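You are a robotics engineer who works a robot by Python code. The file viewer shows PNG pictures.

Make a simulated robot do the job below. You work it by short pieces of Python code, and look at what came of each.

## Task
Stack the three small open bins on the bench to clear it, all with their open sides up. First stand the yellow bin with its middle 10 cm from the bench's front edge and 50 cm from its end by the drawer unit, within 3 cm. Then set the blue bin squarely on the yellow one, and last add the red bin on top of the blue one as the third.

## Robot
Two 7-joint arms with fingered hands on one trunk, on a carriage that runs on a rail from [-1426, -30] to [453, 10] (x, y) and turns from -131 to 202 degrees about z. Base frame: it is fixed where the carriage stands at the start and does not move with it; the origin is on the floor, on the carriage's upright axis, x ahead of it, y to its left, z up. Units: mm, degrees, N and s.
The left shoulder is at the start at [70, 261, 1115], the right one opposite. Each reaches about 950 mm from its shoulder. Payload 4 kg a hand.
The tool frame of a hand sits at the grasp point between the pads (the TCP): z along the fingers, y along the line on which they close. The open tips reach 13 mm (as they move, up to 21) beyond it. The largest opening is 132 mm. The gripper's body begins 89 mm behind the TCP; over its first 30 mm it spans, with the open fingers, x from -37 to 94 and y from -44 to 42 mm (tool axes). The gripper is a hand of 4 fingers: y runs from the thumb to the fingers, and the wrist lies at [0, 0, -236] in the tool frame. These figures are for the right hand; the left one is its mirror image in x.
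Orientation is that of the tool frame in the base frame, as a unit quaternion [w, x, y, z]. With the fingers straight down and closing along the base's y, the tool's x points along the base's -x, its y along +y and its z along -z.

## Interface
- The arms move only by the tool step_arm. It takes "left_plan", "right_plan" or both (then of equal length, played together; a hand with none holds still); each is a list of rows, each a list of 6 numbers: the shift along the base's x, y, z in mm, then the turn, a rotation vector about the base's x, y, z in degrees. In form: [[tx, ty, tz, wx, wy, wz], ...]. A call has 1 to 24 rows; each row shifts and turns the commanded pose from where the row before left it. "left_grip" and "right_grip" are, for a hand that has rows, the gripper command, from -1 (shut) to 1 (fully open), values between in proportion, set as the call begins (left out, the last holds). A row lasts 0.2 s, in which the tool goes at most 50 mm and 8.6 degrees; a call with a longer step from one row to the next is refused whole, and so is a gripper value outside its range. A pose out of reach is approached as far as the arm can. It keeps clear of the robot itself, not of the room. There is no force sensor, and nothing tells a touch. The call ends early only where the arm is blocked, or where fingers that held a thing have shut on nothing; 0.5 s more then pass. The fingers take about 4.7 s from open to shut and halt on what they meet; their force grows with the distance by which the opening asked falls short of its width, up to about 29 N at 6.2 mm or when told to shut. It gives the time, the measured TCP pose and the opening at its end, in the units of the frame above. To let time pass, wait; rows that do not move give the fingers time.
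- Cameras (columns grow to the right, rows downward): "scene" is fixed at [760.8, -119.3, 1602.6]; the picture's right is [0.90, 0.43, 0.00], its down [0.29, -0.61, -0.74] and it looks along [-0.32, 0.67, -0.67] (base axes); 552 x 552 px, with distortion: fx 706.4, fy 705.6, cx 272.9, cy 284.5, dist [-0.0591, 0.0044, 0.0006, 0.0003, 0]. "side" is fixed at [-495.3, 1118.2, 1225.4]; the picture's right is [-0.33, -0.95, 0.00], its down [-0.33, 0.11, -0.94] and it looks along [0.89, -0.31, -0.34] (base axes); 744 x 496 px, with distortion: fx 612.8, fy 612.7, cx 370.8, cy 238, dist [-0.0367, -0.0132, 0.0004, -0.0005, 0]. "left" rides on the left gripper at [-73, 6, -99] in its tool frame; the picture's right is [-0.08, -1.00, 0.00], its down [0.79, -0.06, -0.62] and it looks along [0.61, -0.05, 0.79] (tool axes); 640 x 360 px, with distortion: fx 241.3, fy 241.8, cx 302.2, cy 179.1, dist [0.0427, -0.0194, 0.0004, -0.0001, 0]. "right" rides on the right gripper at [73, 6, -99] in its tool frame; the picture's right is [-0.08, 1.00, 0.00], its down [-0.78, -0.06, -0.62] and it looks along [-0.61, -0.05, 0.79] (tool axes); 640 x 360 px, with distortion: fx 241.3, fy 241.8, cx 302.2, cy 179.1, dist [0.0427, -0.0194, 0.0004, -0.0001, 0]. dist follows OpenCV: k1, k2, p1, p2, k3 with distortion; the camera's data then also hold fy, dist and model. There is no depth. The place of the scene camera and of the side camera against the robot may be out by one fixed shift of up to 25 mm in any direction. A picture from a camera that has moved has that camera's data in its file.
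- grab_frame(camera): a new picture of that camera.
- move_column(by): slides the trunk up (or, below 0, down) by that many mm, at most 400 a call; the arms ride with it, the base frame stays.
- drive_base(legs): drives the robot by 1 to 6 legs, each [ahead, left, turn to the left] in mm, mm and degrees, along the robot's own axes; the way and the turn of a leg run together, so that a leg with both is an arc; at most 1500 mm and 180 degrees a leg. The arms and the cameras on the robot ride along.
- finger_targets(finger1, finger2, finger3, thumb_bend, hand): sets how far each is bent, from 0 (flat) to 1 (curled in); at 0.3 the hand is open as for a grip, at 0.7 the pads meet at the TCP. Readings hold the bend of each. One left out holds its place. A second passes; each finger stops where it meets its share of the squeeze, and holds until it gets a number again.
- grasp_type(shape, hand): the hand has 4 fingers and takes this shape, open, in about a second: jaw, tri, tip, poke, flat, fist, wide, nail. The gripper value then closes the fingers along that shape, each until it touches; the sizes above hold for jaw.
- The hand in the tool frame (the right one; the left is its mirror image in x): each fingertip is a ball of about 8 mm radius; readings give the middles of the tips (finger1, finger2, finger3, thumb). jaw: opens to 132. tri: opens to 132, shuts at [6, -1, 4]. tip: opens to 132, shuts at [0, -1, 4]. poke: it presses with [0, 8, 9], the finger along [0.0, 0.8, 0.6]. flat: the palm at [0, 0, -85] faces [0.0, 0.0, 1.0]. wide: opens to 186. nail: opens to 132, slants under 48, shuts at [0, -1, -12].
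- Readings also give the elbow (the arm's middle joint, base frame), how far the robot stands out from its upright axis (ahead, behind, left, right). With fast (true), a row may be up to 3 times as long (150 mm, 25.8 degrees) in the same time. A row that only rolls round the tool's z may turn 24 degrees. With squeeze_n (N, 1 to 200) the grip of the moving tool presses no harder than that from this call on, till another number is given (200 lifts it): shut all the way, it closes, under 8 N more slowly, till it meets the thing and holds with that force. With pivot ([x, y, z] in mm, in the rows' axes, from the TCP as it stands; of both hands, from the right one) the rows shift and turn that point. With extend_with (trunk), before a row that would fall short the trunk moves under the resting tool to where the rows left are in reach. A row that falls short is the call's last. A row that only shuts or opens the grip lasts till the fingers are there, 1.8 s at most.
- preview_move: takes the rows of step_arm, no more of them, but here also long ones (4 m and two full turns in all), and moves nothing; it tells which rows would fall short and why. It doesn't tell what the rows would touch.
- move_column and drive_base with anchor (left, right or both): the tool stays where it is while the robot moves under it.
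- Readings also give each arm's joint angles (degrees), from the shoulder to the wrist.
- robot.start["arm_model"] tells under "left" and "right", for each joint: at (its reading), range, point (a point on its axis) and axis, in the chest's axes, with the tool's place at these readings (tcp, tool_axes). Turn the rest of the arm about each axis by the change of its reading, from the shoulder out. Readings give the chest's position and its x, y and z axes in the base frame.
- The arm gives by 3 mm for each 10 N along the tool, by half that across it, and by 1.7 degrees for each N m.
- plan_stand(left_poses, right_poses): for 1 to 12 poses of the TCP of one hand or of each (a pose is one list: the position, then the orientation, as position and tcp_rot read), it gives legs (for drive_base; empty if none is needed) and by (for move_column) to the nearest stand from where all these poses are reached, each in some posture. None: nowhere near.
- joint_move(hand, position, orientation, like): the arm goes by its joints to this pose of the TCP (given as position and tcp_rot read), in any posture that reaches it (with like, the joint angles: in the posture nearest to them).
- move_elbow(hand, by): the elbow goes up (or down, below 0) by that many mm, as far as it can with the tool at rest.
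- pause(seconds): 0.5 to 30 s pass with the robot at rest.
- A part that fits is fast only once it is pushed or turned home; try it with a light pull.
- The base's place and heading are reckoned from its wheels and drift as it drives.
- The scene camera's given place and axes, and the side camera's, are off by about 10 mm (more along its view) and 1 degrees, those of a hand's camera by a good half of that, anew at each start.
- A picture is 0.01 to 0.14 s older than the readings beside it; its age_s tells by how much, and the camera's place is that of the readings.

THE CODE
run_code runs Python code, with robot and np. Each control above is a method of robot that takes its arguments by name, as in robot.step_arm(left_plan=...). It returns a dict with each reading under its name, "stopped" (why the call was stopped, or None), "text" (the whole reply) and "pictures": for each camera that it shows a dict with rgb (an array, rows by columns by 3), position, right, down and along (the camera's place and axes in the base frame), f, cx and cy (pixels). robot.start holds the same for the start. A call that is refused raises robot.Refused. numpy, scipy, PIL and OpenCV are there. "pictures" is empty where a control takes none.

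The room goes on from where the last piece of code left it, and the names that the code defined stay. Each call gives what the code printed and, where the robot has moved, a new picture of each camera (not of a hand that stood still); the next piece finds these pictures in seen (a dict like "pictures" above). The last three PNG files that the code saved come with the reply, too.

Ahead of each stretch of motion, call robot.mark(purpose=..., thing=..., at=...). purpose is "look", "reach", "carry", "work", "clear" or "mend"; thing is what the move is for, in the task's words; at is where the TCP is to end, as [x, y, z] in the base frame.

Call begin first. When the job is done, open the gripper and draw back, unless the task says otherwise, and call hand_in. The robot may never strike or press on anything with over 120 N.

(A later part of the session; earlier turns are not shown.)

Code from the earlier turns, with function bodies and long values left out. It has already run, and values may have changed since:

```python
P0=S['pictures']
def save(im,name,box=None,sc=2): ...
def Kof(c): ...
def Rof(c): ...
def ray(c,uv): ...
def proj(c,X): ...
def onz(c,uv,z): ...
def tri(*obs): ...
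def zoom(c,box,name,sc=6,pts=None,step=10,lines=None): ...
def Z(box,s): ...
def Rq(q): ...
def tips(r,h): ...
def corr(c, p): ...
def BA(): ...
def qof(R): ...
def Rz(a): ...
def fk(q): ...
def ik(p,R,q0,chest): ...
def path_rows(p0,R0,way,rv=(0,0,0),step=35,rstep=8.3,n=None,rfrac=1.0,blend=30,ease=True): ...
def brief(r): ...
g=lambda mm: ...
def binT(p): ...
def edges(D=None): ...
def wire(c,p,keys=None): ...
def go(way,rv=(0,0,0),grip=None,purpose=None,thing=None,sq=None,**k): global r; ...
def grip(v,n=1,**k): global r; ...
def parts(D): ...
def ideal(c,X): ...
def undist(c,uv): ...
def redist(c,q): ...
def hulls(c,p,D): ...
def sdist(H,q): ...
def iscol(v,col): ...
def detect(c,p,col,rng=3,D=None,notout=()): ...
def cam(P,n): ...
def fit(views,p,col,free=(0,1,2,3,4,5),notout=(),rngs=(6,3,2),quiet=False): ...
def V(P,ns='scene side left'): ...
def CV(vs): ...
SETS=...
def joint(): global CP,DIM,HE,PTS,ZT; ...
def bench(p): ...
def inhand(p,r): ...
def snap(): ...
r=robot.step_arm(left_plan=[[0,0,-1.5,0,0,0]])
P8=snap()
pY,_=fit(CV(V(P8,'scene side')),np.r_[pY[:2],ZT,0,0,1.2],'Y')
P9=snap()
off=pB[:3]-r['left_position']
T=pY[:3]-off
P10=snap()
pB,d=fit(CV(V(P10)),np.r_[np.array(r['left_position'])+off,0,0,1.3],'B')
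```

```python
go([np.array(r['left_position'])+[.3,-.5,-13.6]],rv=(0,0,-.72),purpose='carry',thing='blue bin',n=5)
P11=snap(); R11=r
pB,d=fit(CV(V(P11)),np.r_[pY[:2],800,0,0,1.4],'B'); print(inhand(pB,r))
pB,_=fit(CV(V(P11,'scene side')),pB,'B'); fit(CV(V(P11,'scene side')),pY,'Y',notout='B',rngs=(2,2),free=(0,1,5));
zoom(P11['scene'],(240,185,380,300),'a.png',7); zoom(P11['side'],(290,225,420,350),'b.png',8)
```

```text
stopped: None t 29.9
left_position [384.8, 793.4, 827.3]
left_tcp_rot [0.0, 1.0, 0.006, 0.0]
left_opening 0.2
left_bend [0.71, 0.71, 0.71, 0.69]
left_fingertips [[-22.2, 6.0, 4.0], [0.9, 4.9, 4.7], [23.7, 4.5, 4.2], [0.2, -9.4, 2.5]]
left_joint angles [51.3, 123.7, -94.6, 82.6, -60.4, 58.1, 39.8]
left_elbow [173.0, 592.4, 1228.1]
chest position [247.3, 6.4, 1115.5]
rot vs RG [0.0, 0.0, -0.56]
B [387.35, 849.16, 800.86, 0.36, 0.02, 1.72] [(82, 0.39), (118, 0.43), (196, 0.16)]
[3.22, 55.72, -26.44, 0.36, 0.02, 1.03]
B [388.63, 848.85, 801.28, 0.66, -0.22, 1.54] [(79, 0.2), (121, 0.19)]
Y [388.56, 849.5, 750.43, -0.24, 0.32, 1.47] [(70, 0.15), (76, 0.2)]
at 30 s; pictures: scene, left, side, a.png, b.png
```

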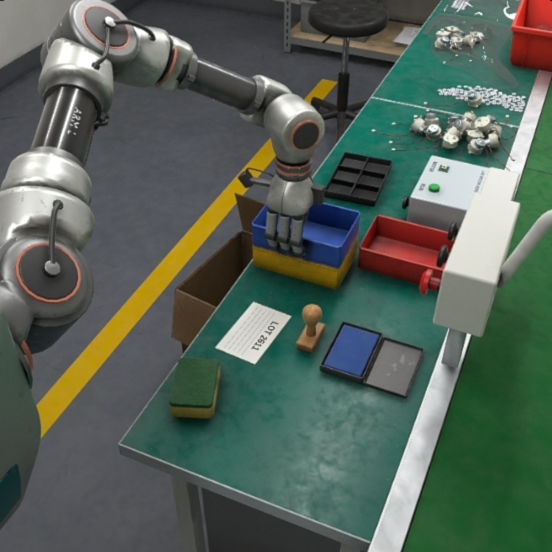

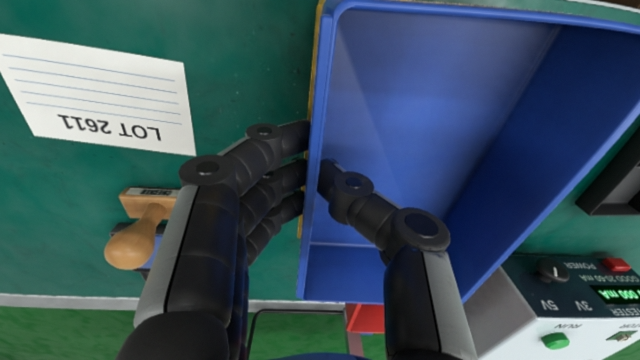

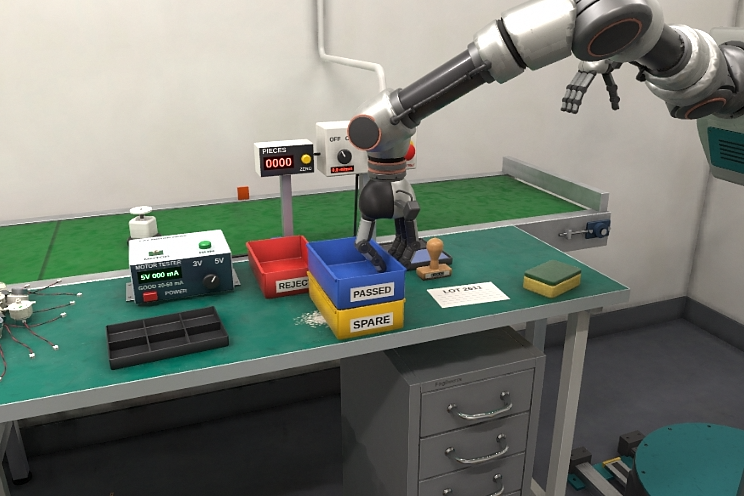

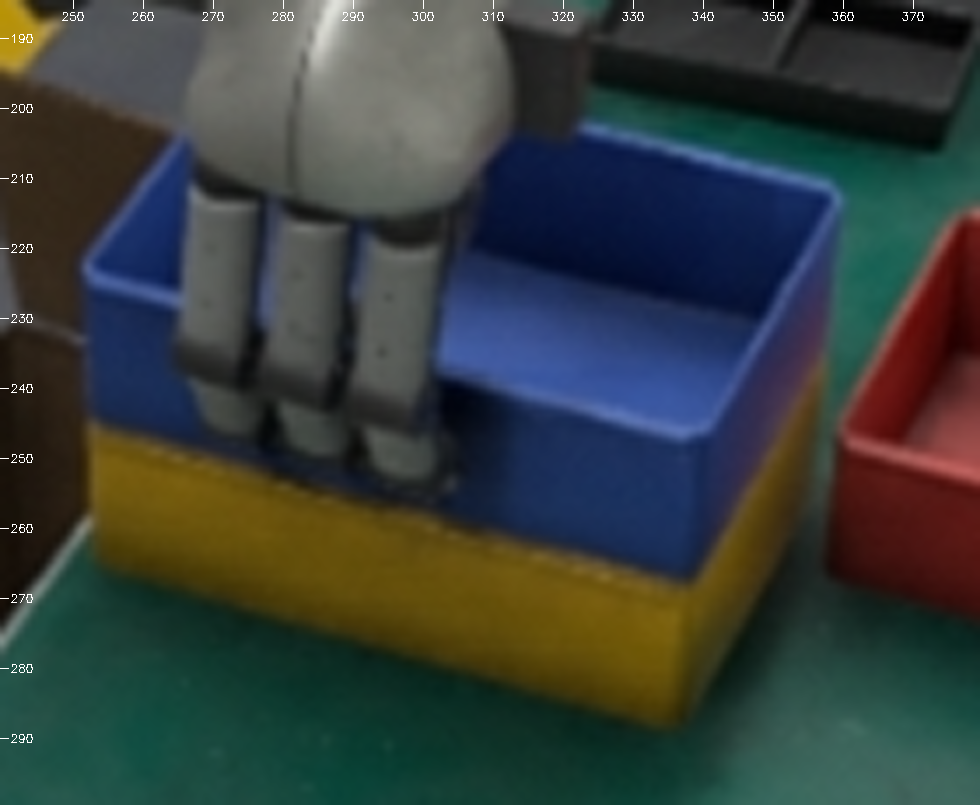

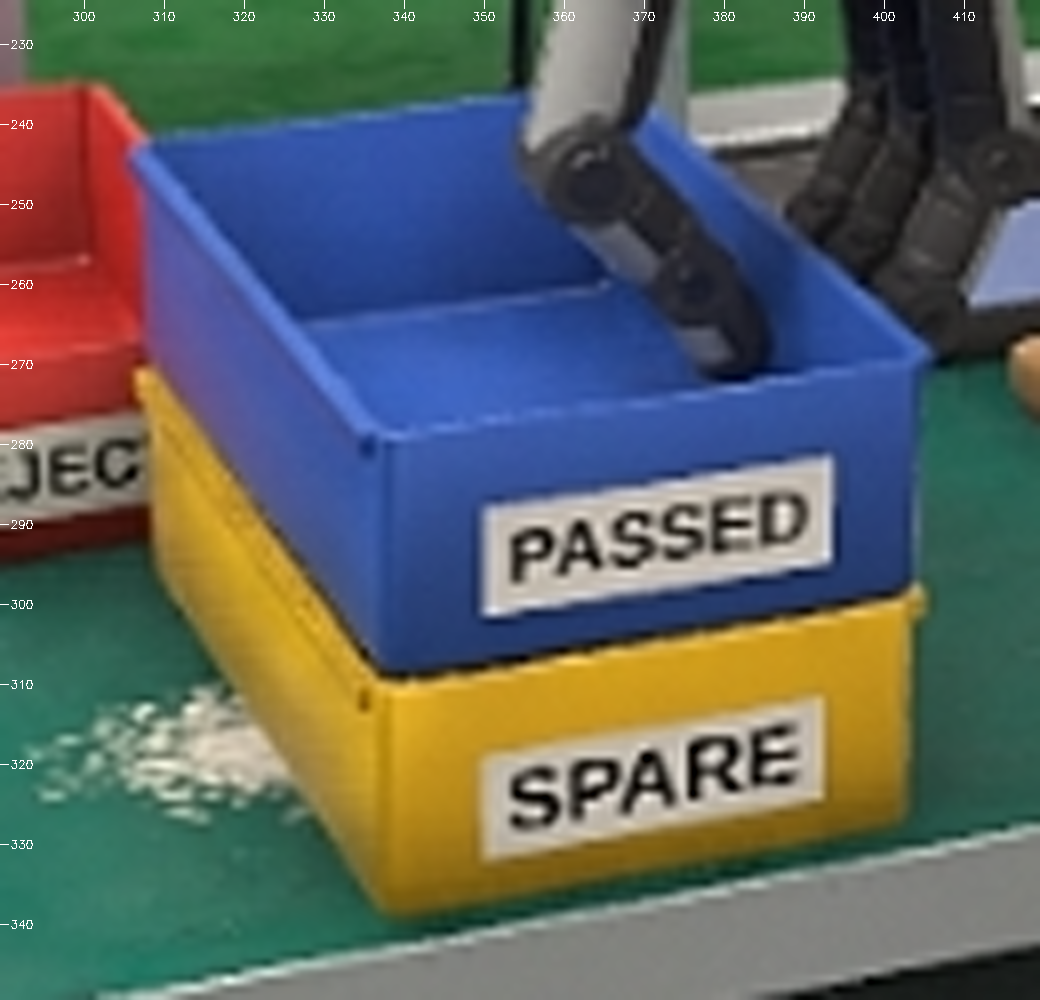

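```python
r=robot.step_arm(left_plan=[[0,.3,-1.6,0,0,0]]); print(r['left_position'])
robot.mark(purpose='clear',thing='blue bin',at=[385,794,895])
grip(g(28))
P12=snap(); R12=r
pB,_=fit(CV(V(P12,'scene side')),pB,'B'); fit(CV(V(P12,'scene side')),pY,'Y',notout='B',rngs=(2,2),free=(0,1,5));
pR,_=fit(CV(V(P12,'scene')+V(P0,'side')),SETS[4]['p'],'R',free=(0,1,5),notout='BY')
fit(CV(V(P8,'left')+V(P9,'left')),SETS[4]['p'],'R',free=(0,1,5),notout='BY')
zoom(P12['side'],(290,225,420,350),'b.png',8)
rows=path_rows(r['left_position'],None,[[385,794,895],[560,866,895],[566,871.5,825]],step=30,blend=22)
print(robot.preview_move(left_plan=rows+[[0,0,-46,0,0,0]])['text'])
```

```text
[384.8, 793.4, 827.0]
stopped: None t 31.7
left_position [383.9, 793.6, 825.0]
left_tcp_rot [-0.001, 1.0, 0.006, 0.0]
left_opening 29.4
left_bend [0.62, 0.62, 0.62, 0.61]
left_fingertips [[-23.3, 20.2, 4.8], [-0.2, 21.5, 5.2], [23.0, 21.8, 5.3], [0.3, -24.5, 2.9]]
left_joint angles [51.4, 123.6, -94.9, 82.5, -60.4, 57.8, 39.7]
left_elbow [173.9, 594.2, 1224.6]
chest position [247.2, 6.4, 1115.5]
rot vs RG [0.11, 0.0, -0.56]
B [388.75, 849.08, 800.82, 0.44, 0.02, 1.55] [(77, 0.21), (116, 0.16)]
Y [388.45, 849.58, 750.43, -0.24, 0.32, 1.48] [(71, 0.18), (76, 0.2)]
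R [571.49, 928.16, 749.27, 0.0, 0.01, 0.93] [(94, 0.36), (79, 0.17)]
R [569.16, 929.01, 749.27, 0.0, 0.01, 2.29] [(60, 0.28), (33, 1.87)]
every row is in reach
left fingertips at the last pose, as now bent (base frame): [[543.0, 850.0, 774.0], [566.0, 849.0, 774.0], [589.0, 849.0, 774.0], [566.0, 895.0, 776.0]]
at 32 s; pictures: scene, left, side, b.png
```

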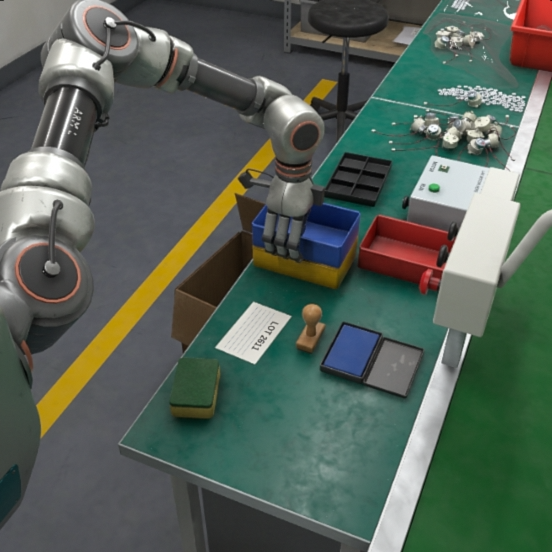

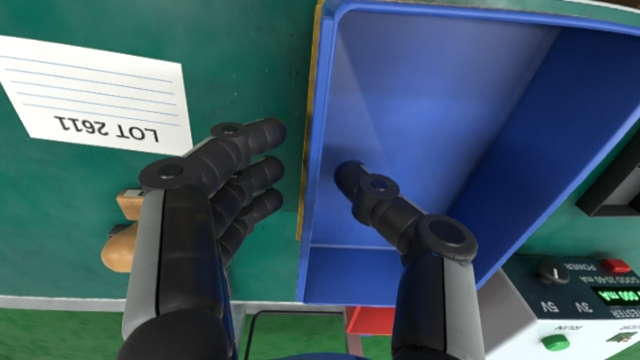

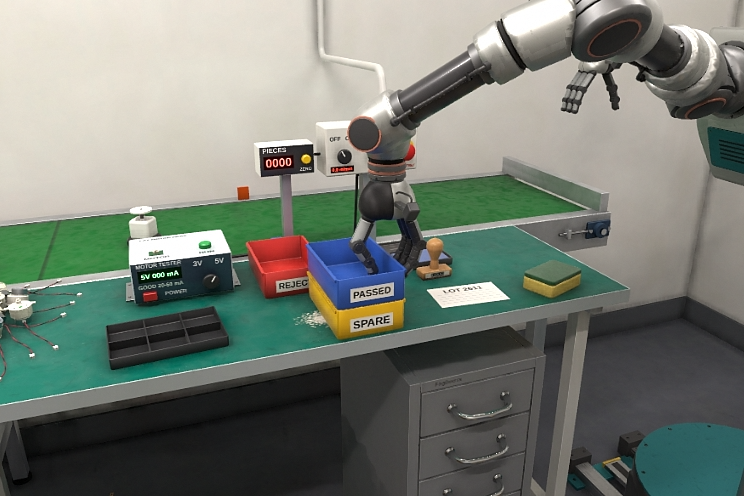

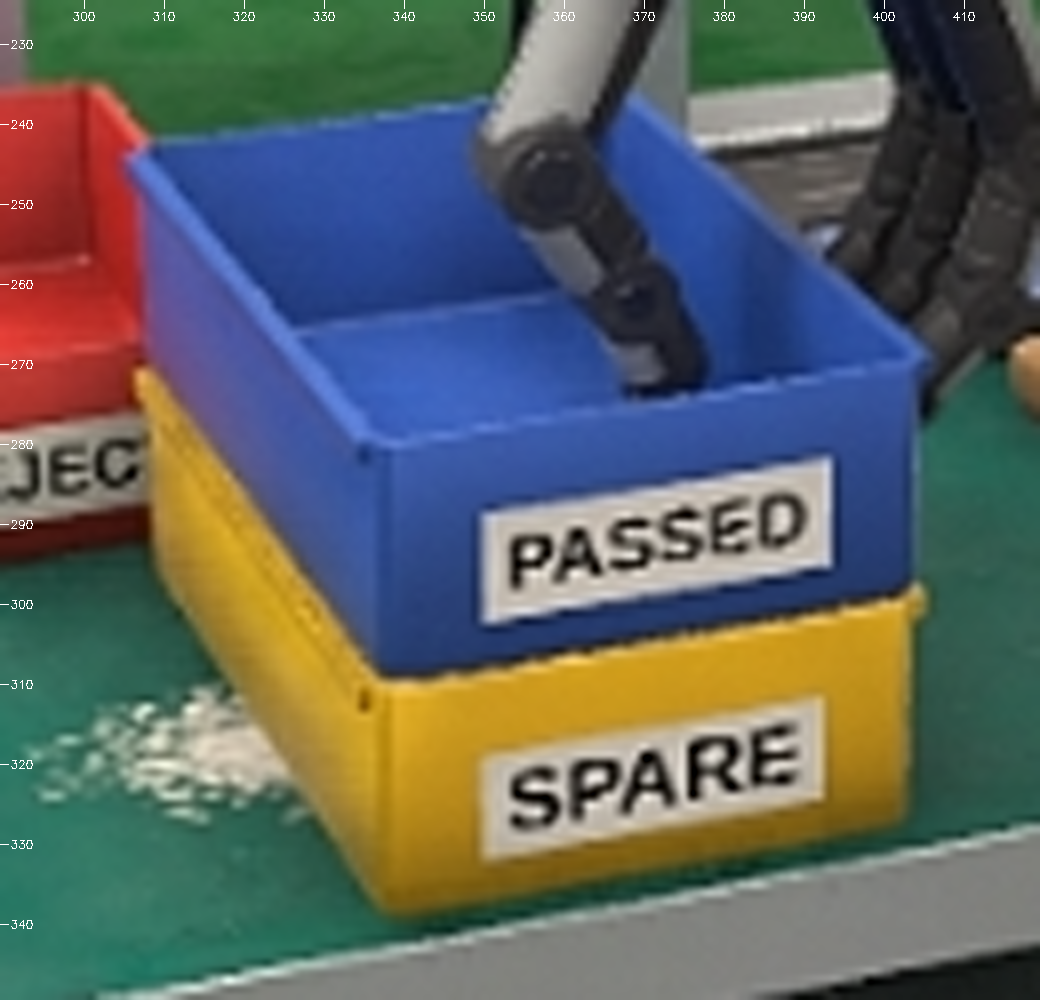

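```python
go([[384,793.6,893],[556,866,893],[569,871.5,825]],rv=(0,0,.2),purpose='reach',thing='red bin',step=30,blend=24)
P13=snap(); R13=r
pR,d=fit(CV(V(P13,'left')),pR,'R',free=(0,1,5))
pB,_=fit(CV(V(P13,'scene side')),pB,'B')
```

```text
stopped: None t 34.7
left_position [568.8, 871.6, 826.4]
left_tcp_rot [0.0, 1.0, 0.006, 0.0]
left_opening 29.7
left_bend [0.62, 0.62, 0.62, 0.61]
left_fingertips [[-22.9, 21.3, 4.9], [-0.2, 21.5, 5.2], [23.0, 21.8, 5.3], [0.3, -24.5, 2.9]]
left_joint angles [29.0, 92.1, -48.1, 41.8, -74.4, 79.0, 39.4]
left_elbow [339.4, 641.2, 1117.8]
chest position [247.2, 5.6, 1115.7]
rot vs RG [0.0, 0.0, -0.56]
R [569.4, 927.77, 749.27, 0.0, 0.01, 1.47] [(138, 0.18)]
B [389.12, 848.91, 800.78, 0.47, -0.1, 1.58] [(124, 0.21), (120, 0.19)]
at 35 s; pictures: scene, left, side
```

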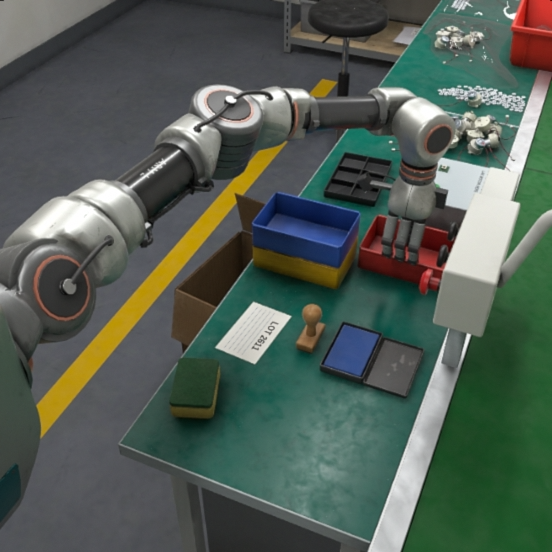

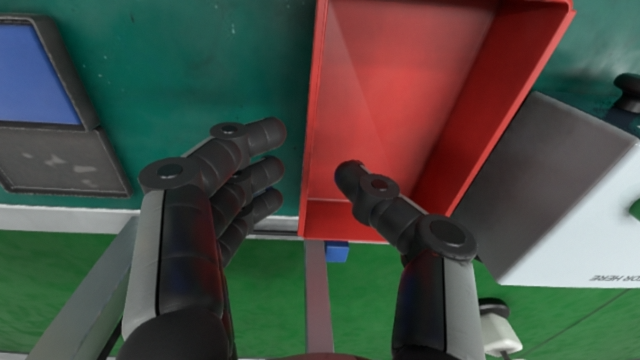

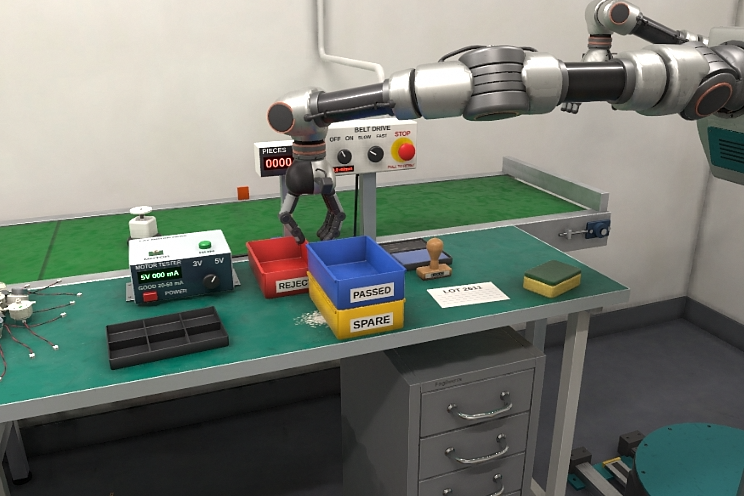

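```python
go([[569,871.6,779.5]],purpose='reach',thing='red bin',step=16,grip=g(22))
grip(-1)
P14=snap(); R14=r
pR,_=fit(CV(V(P14,'left')),pR,'R',free=(0,1,5)); print(inhand(pR,r))
```

```text
stopped: None t 36.1
left_position [570.7, 870.6, 777.0]
left_tcp_rot [-0.001, 1.0, 0.006, 0.0]
left_opening 21.6
left_bend [0.63, 0.63, 0.64, 0.63]
left_fingertips [[-22.8, 19.3, 5.8], [0.2, 19.0, 5.2], [23.4, 18.1, 5.2], [-0.1, -20.3, 3.2]]
left_joint angles [26.3, 88.9, -50.9, 39.7, -71.4, 73.9, 38.3]
left_elbow [348.6, 638.7, 1097.9]
chest position [247.2, 5.4, 1115.8]
rot vs RG [0.11, 0.0, -0.56]
stopped: None t 37.7
left_position [570.6, 870.6, 776.8]
left_tcp_rot [0.0, 1.0, 0.006, 0.0]
left_opening 0.0
left_bend [0.71, 0.71, 0.71, 0.71]
left_fingertips [[-23.2, 6.9, 5.5], [0.1, 6.8, 4.8], [23.4, 6.8, 5.1], [0.3, -7.9, 3.3]]
left_joint angles [26.3, 88.9, -50.9, 39.7, -71.3, 74.0, 38.2]
left_elbow [345.4, 638.8, 1096.6]
chest position [247.2, 5.5, 1115.7]
rot vs RG [0.0, 0.0, -0.56]
R [572.6, 925.84, 749.27, 0.0, 0.01, 0.7] [(104, 0.32)]
[2.66, 55.21, -27.53, 0.0, 0.01, 0.01]
at 38 s; pictures: scene, left, side
```

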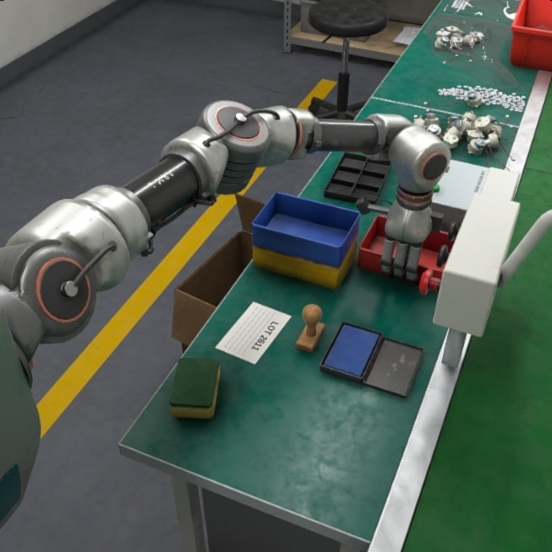

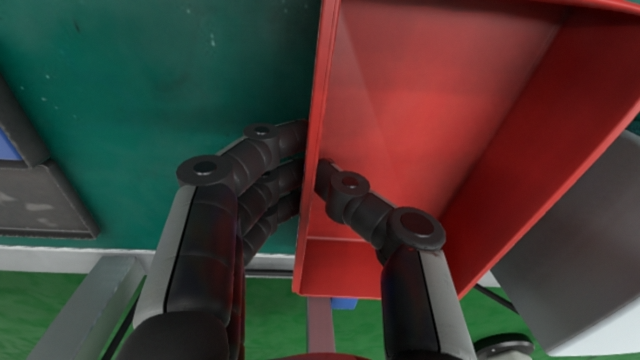

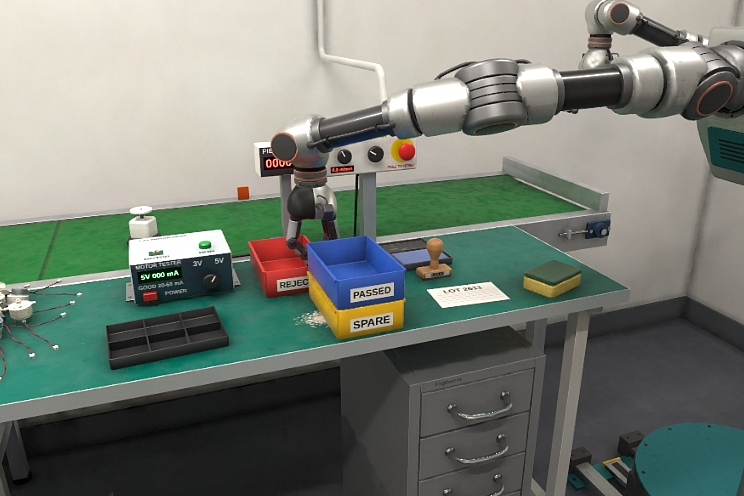

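```python
go([[571.5,870.6,908],[394,796,908],[388,793.8,890]],rv=(0,0,.6),purpose='carry',thing='red bin',step=20,blend=15)
P15=snap(); R15=r
pR,d=fit(CV(V(P15)),np.r_[np.array(r['left_position'])+[1,55,-27],0,0,1.3],'R'); print(inhand(pR,r))
pR,_=fit(CV(V(P15,'scene side')),pR,'R'); fit(CV(V(P15,'scene side')),pB,'B',notout='R',rngs=(2,2),free=(0,1,5));
```

```text
stopped: None t 42.0
left_position [386.2, 795.1, 891.6]
left_tcp_rot [0.001, 1.0, 0.009, 0.0]
left_opening 0.0
left_bend [0.71, 0.71, 0.71, 0.71]
left_fingertips [[-23.2, 6.9, 5.5], [0.1, 6.8, 4.8], [23.4, 6.8, 5.1], [0.3, -7.9, 3.3]]
left_joint angles [52.5, 127.6, -86.4, 82.6, -62.7, 67.8, 41.2]
left_elbow [155.6, 580.0, 1239.5]
chest position [247.6, 6.2, 1115.5]
rot vs RG [-0.11, -0.0, -0.22]
R [383.16, 848.91, 864.96, -0.41, 0.27, 1.17] [(102, 0.49), (122, 0.45), (150, 0.22)]
[-2.07, 53.91, -26.53, -0.29, 0.27, 0.13]
R [384.72, 848.24, 865.13, 0.49, 0.05, 1.42] [(96, 0.39), (121, 0.09)]
B [388.66, 849.19, 800.78, 0.47, -0.1, 1.77] [(77, 0.19), (82, 0.22)]
at 42 s; pictures: scene, left, side
```

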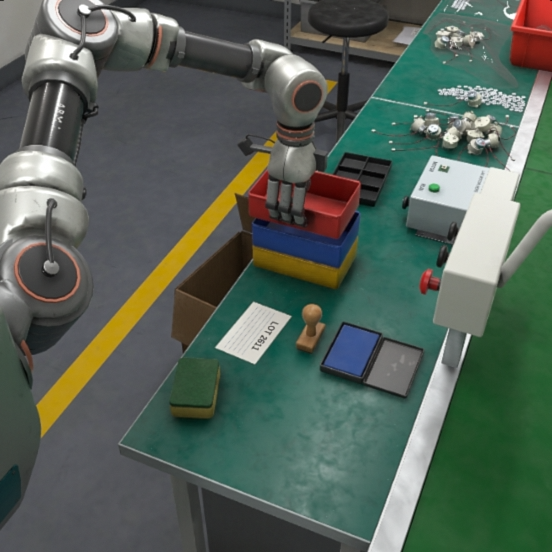

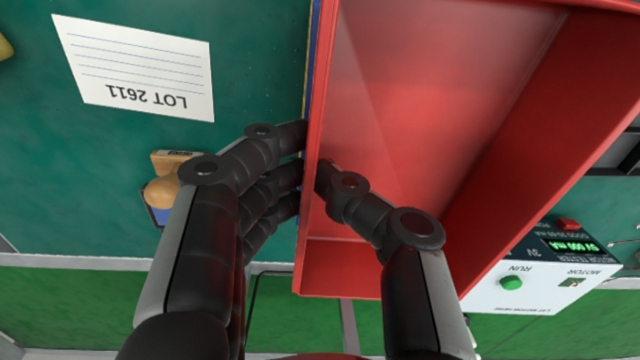

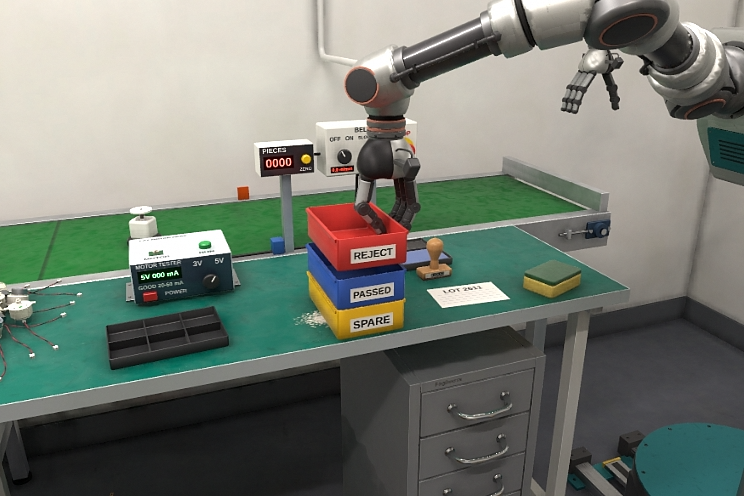

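```python
p0=np.array(r['left_position'])
go([p0+[4.2,1.2,-7],p0+[4.2,1.2,-15]],rv=(0,0,.15),purpose='carry',thing='red bin',n=6,blend=3)
P16=snap(); R16=r
pR,_=fit(CV(V(P16,'scene side')),np.r_[pB[:2],851,0,0,1.5],'R'); fit(CV(V(P16,'scene side')),pB,'B',notout='R',rngs=(2,2),free=(0,1,5));
zoom(P16['scene'],(240,165,380,300),'a.png',7); zoom(P16['side'],(290,200,420,350),'b.png',7)
```

```text
stopped: None t 43.7
left_position [389.4, 795.4, 877.8]
left_tcp_rot [0.002, 1.0, 0.014, 0.0]
left_opening 0.0
left_bend [0.71, 0.71, 0.71, 0.71]
left_fingertips [[-23.2, 6.9, 5.5], [0.1, 6.8, 4.8], [23.4, 6.8, 5.1], [0.3, -7.9, 3.3]]
left_joint angles [52.6, 126.3, -87.7, 82.3, -62.7, 66.2, 42.1]
left_elbow [162.1, 584.0, 1234.0]
chest position [247.5, 6.2, 1115.5]
rot vs RG [-0.23, -0.0, 0.35]
R [388.6, 848.49, 851.05, 0.65, 0.22, 1.76] [(90, 0.3), (121, 0.09)]
B [388.69, 849.17, 800.78, 0.47, -0.1, 1.81] [(75, 0.16), (77, 0.19)]
at 44 s; pictures: scene, left, side, a.png, b.png
```

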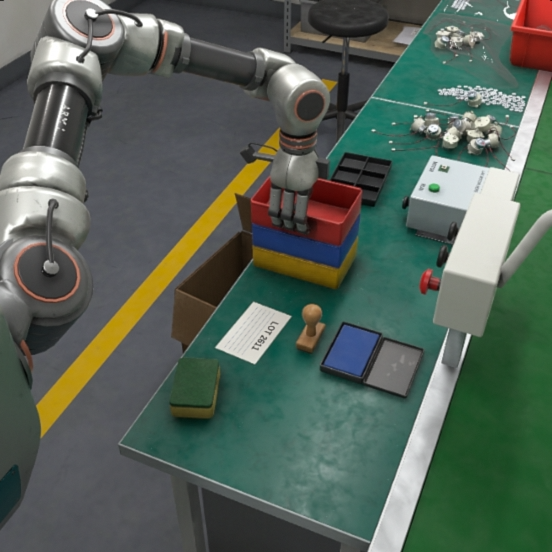

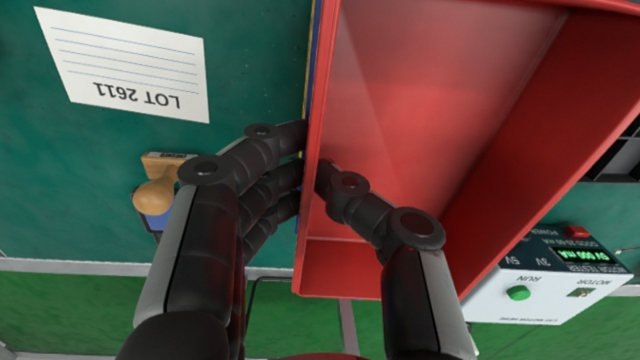

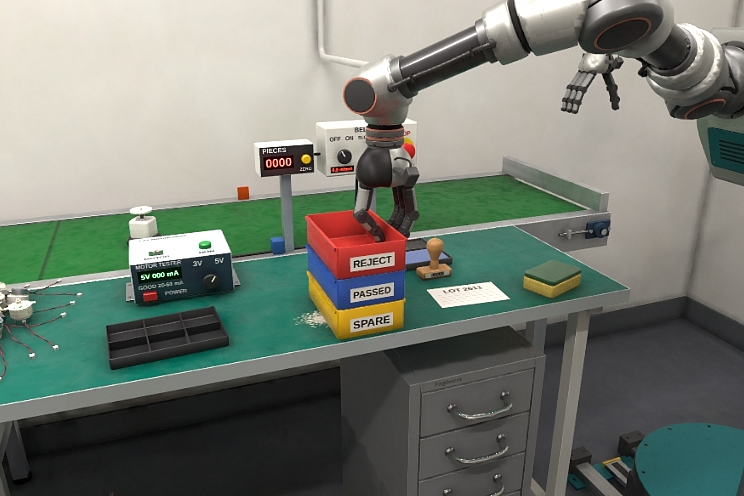

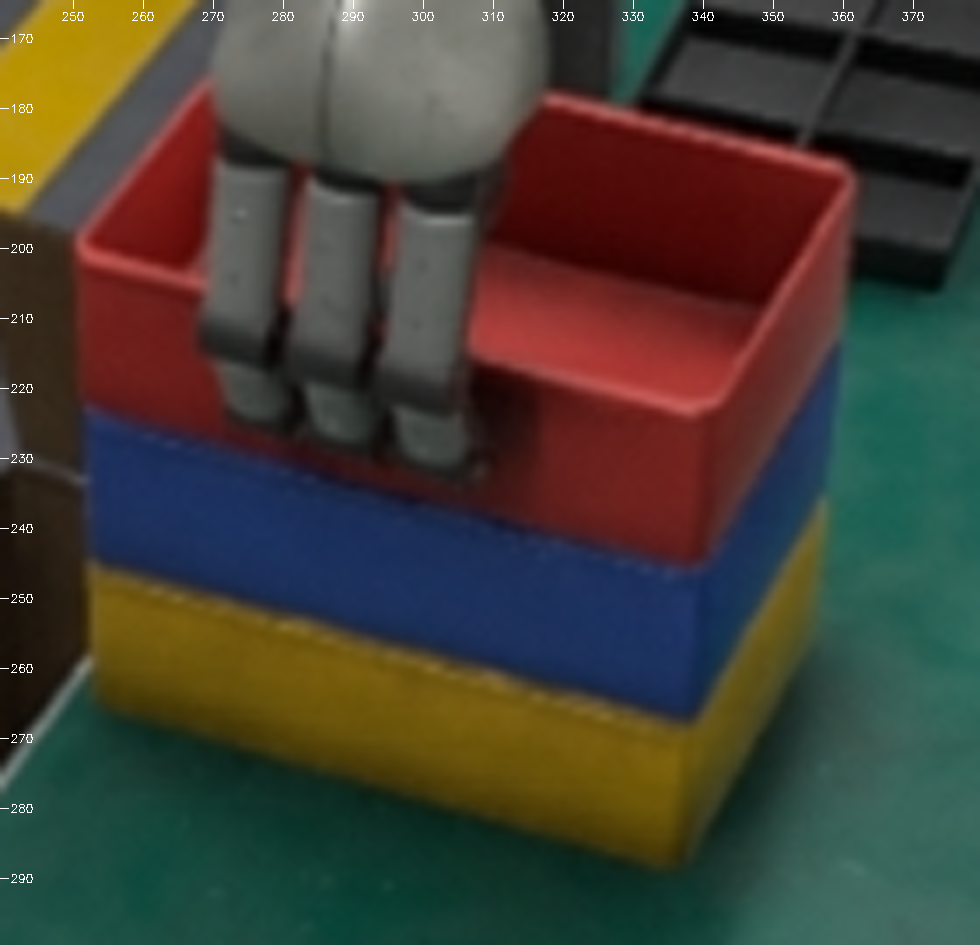

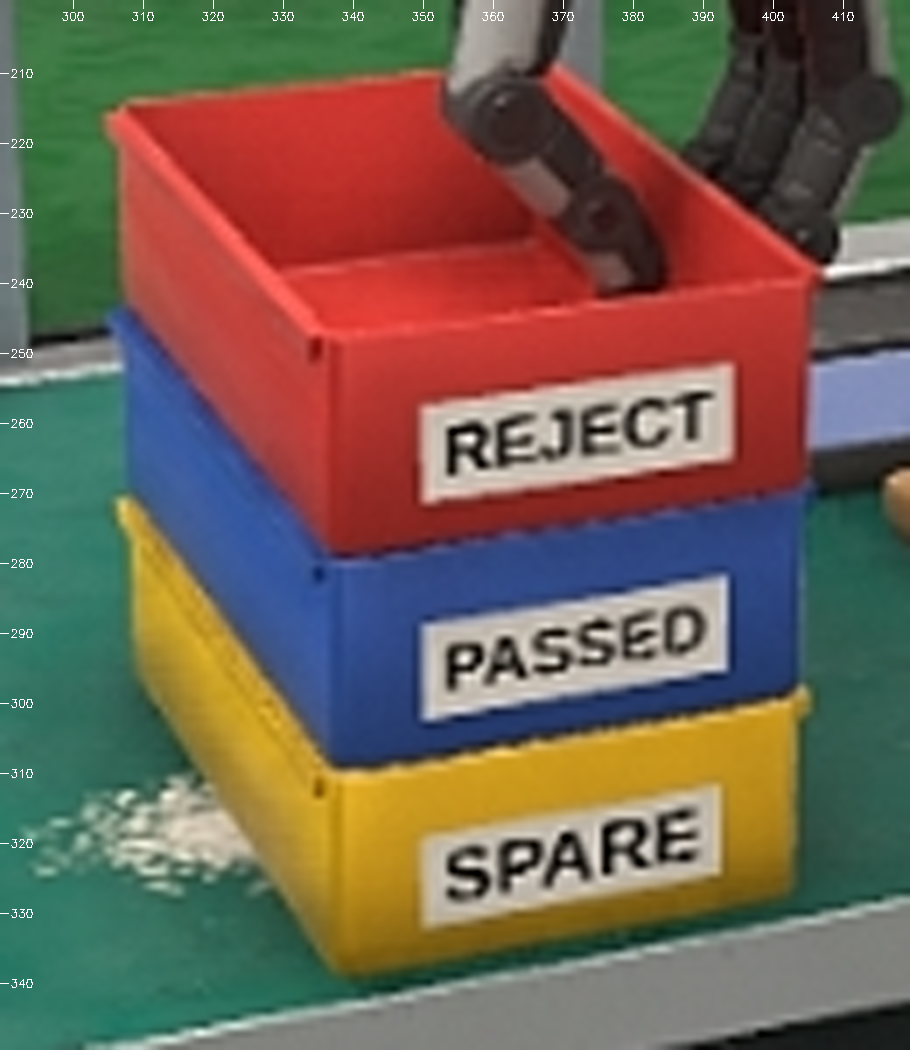

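```python
robot.mark(purpose='clear',thing='red bin',at=[370,670,1020])
grip(g(30))
go([[389.4,795.4,975],[370,670,1020]],grip=1,purpose='clear',thing='red bin',n=15,blend=35)
P17=snap()
vs=CV(V(P17,'scene side'))
pR,_=fit(vs,pR,'R'); pB2,_=fit(vs,pB,'B',notout='RY',rngs=(2,2),free=(0,1,5)); pY2,_=fit(vs,pY,'Y',notout='B',rngs=(2,2),free=(0,1,5)); print(bench(pY2))
save(np.vstack([P0['side']['rgb'][110:380,90:640],P17['side']['rgb'][110:380,90:640]]),'a.png',None,2.4)
zoom(P17['scene'],(240,155,380,300),'b.png',6)
```

```text
stopped: None t 45.1
left_position [388.4, 793.8, 876.6]
left_tcp_rot [0.001, 1.0, 0.014, 0.0]
left_opening 29.4
left_bend [0.61, 0.61, 0.61, 0.61]
left_fingertips [[-22.6, 22.8, 4.8], [0.4, 23.2, 5.4], [22.9, 22.9, 5.2], [-0.1, -25.0, 4.3]]
left_joint angles [52.6, 126.2, -87.8, 82.4, -62.8, 66.0, 42.1]
left_elbow [162.1, 584.0, 1234.0]
chest position [247.5, 6.3, 1115.4]
rot vs RG [-0.11, -0.0, 0.35]
stopped: None t 48.4
left_position [372.0, 671.8, 1020.4]
left_tcp_rot [-0.001, 1.0, 0.014, 0.0]
left_opening 131.8
left_bend [0.3, 0.3, 0.3, 0.27]
left_fingertips [[-22.2, 74.0, 5.9], [0.3, 75.1, 5.6], [22.9, 73.9, 6.5], [0.6, -76.3, 4.5]]
left_joint angles [58.9, 143.5, -68.6, 104.7, -65.8, 85.3, 56.5]
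left_elbow [78.1, 509.8, 1268.3]
chest position [247.5, 6.4, 1115.4]
rot vs RG [0.11, 0.0, 0.35]
R [389.38, 848.38, 850.55, -0.03, 0.12, 1.85] [(116, 0.3), (125, 0.15)]
B [387.95, 850.12, 800.78, 0.47, -0.1, 1.78] [(29, 0.23), (24, 0.09)]
Y [388.49, 849.69, 750.43, -0.24, 0.32, 1.66] [(72, 0.2), (76, 0.21)]
(93.9, 501.3, 1.25)
at 48 s; pictures: scene, left, side, a.png, b.png
```

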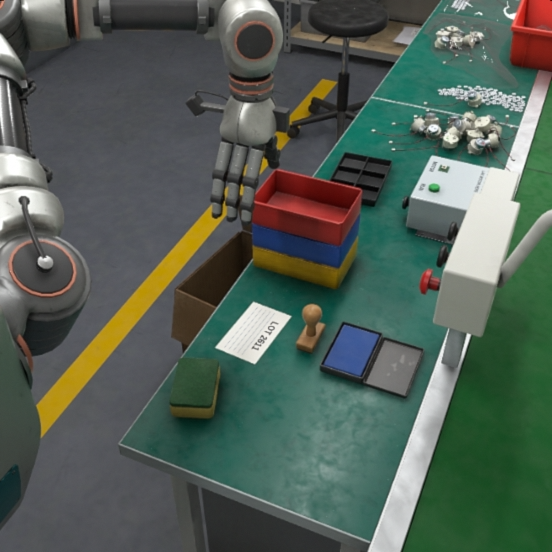

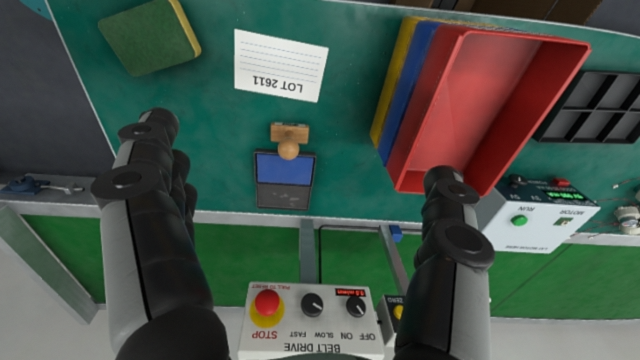

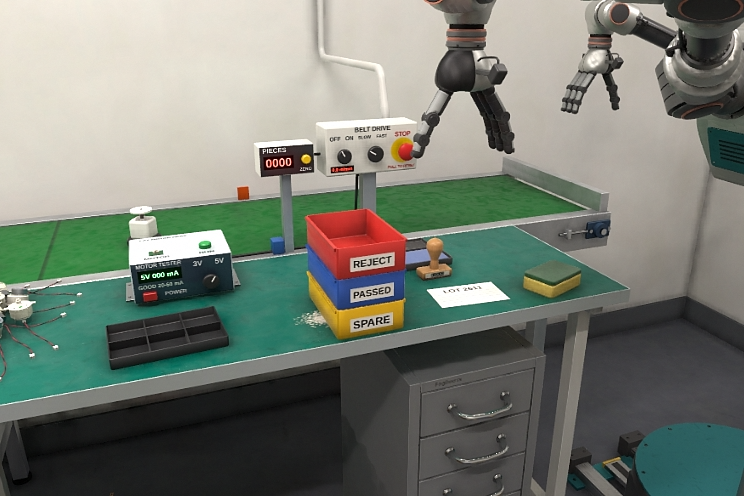

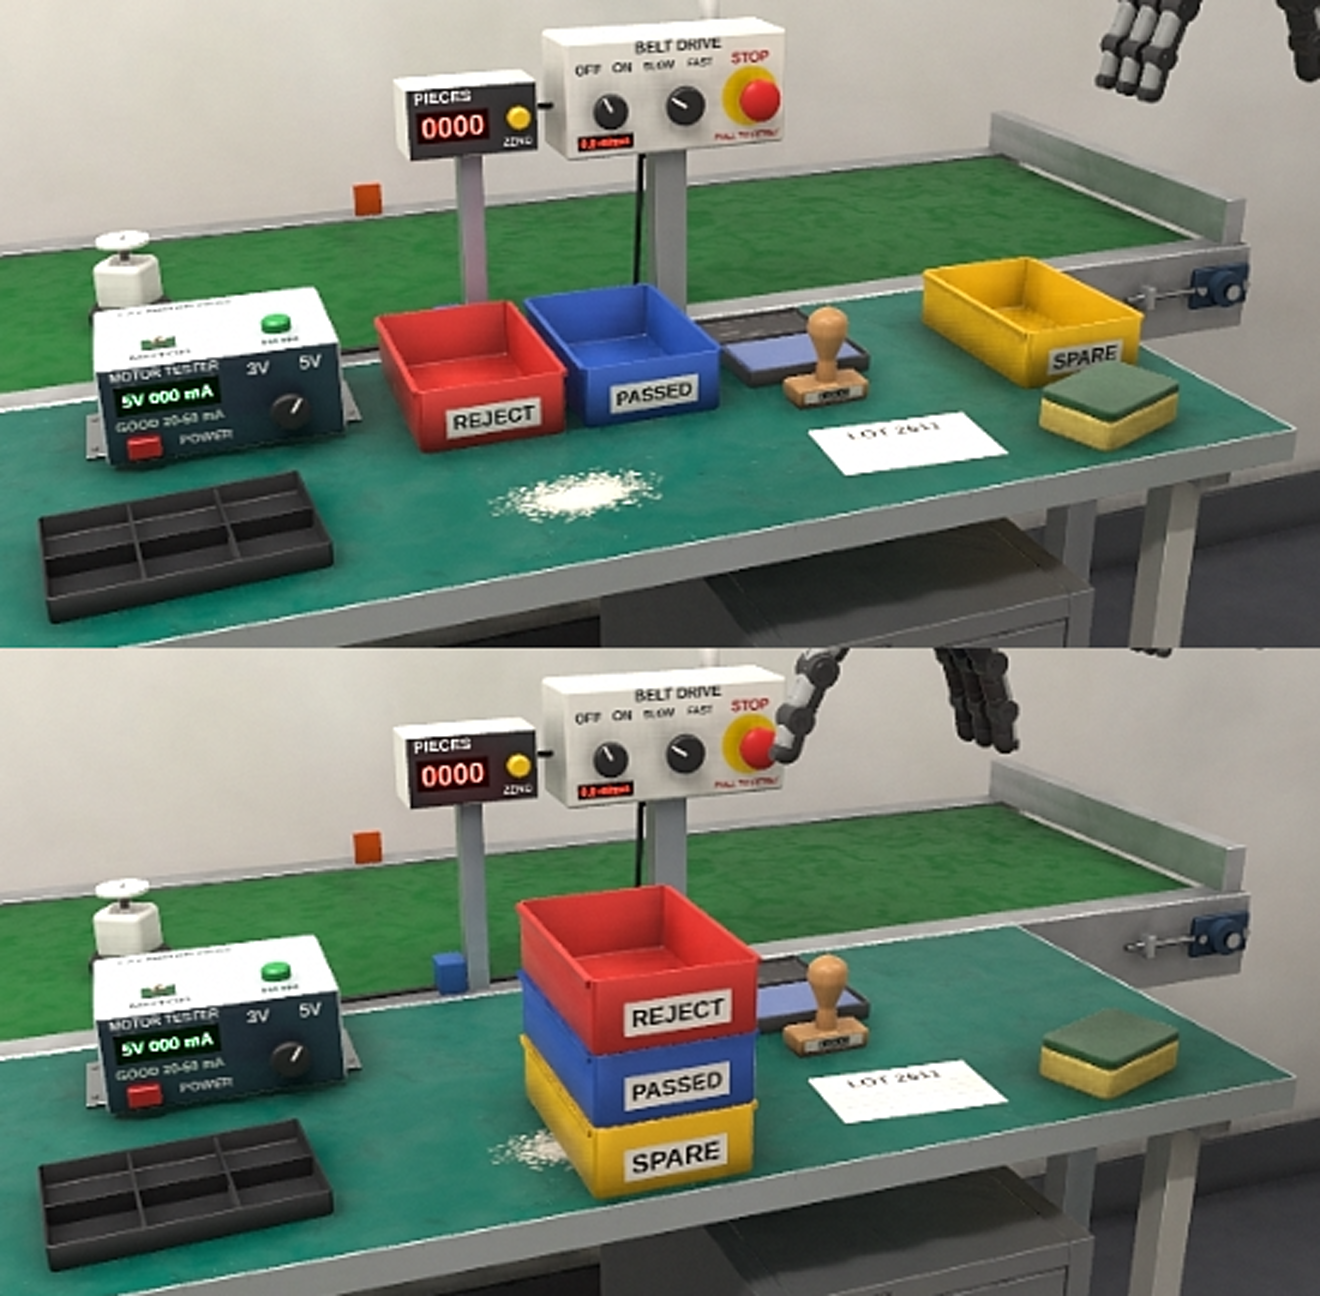

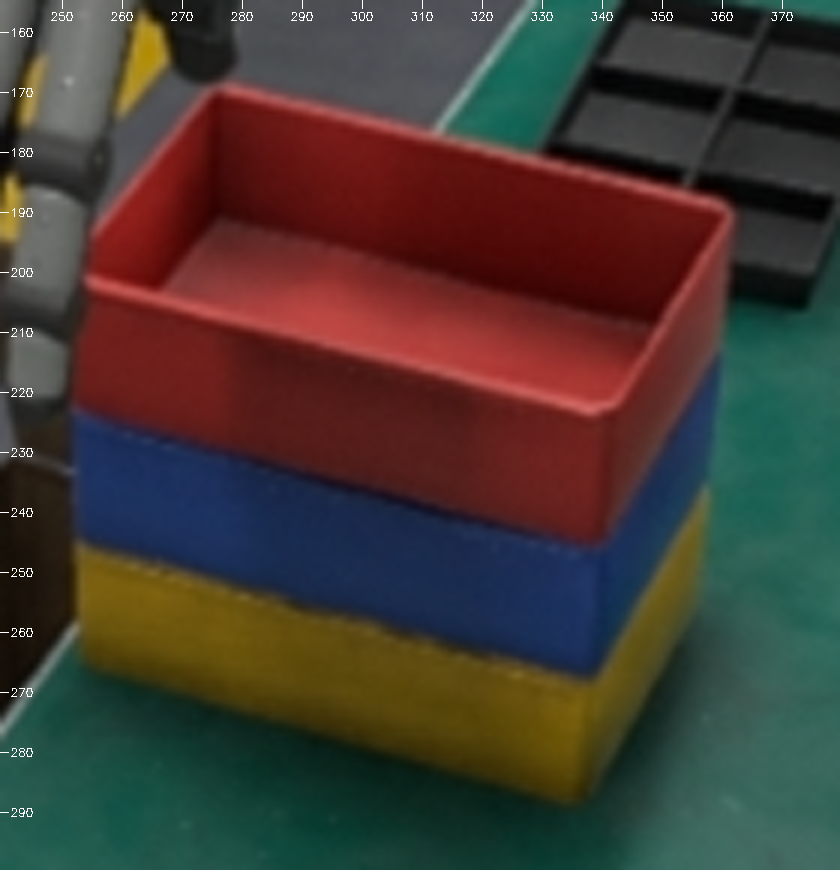

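Request:
hand_in()

```text
Handed in.
```

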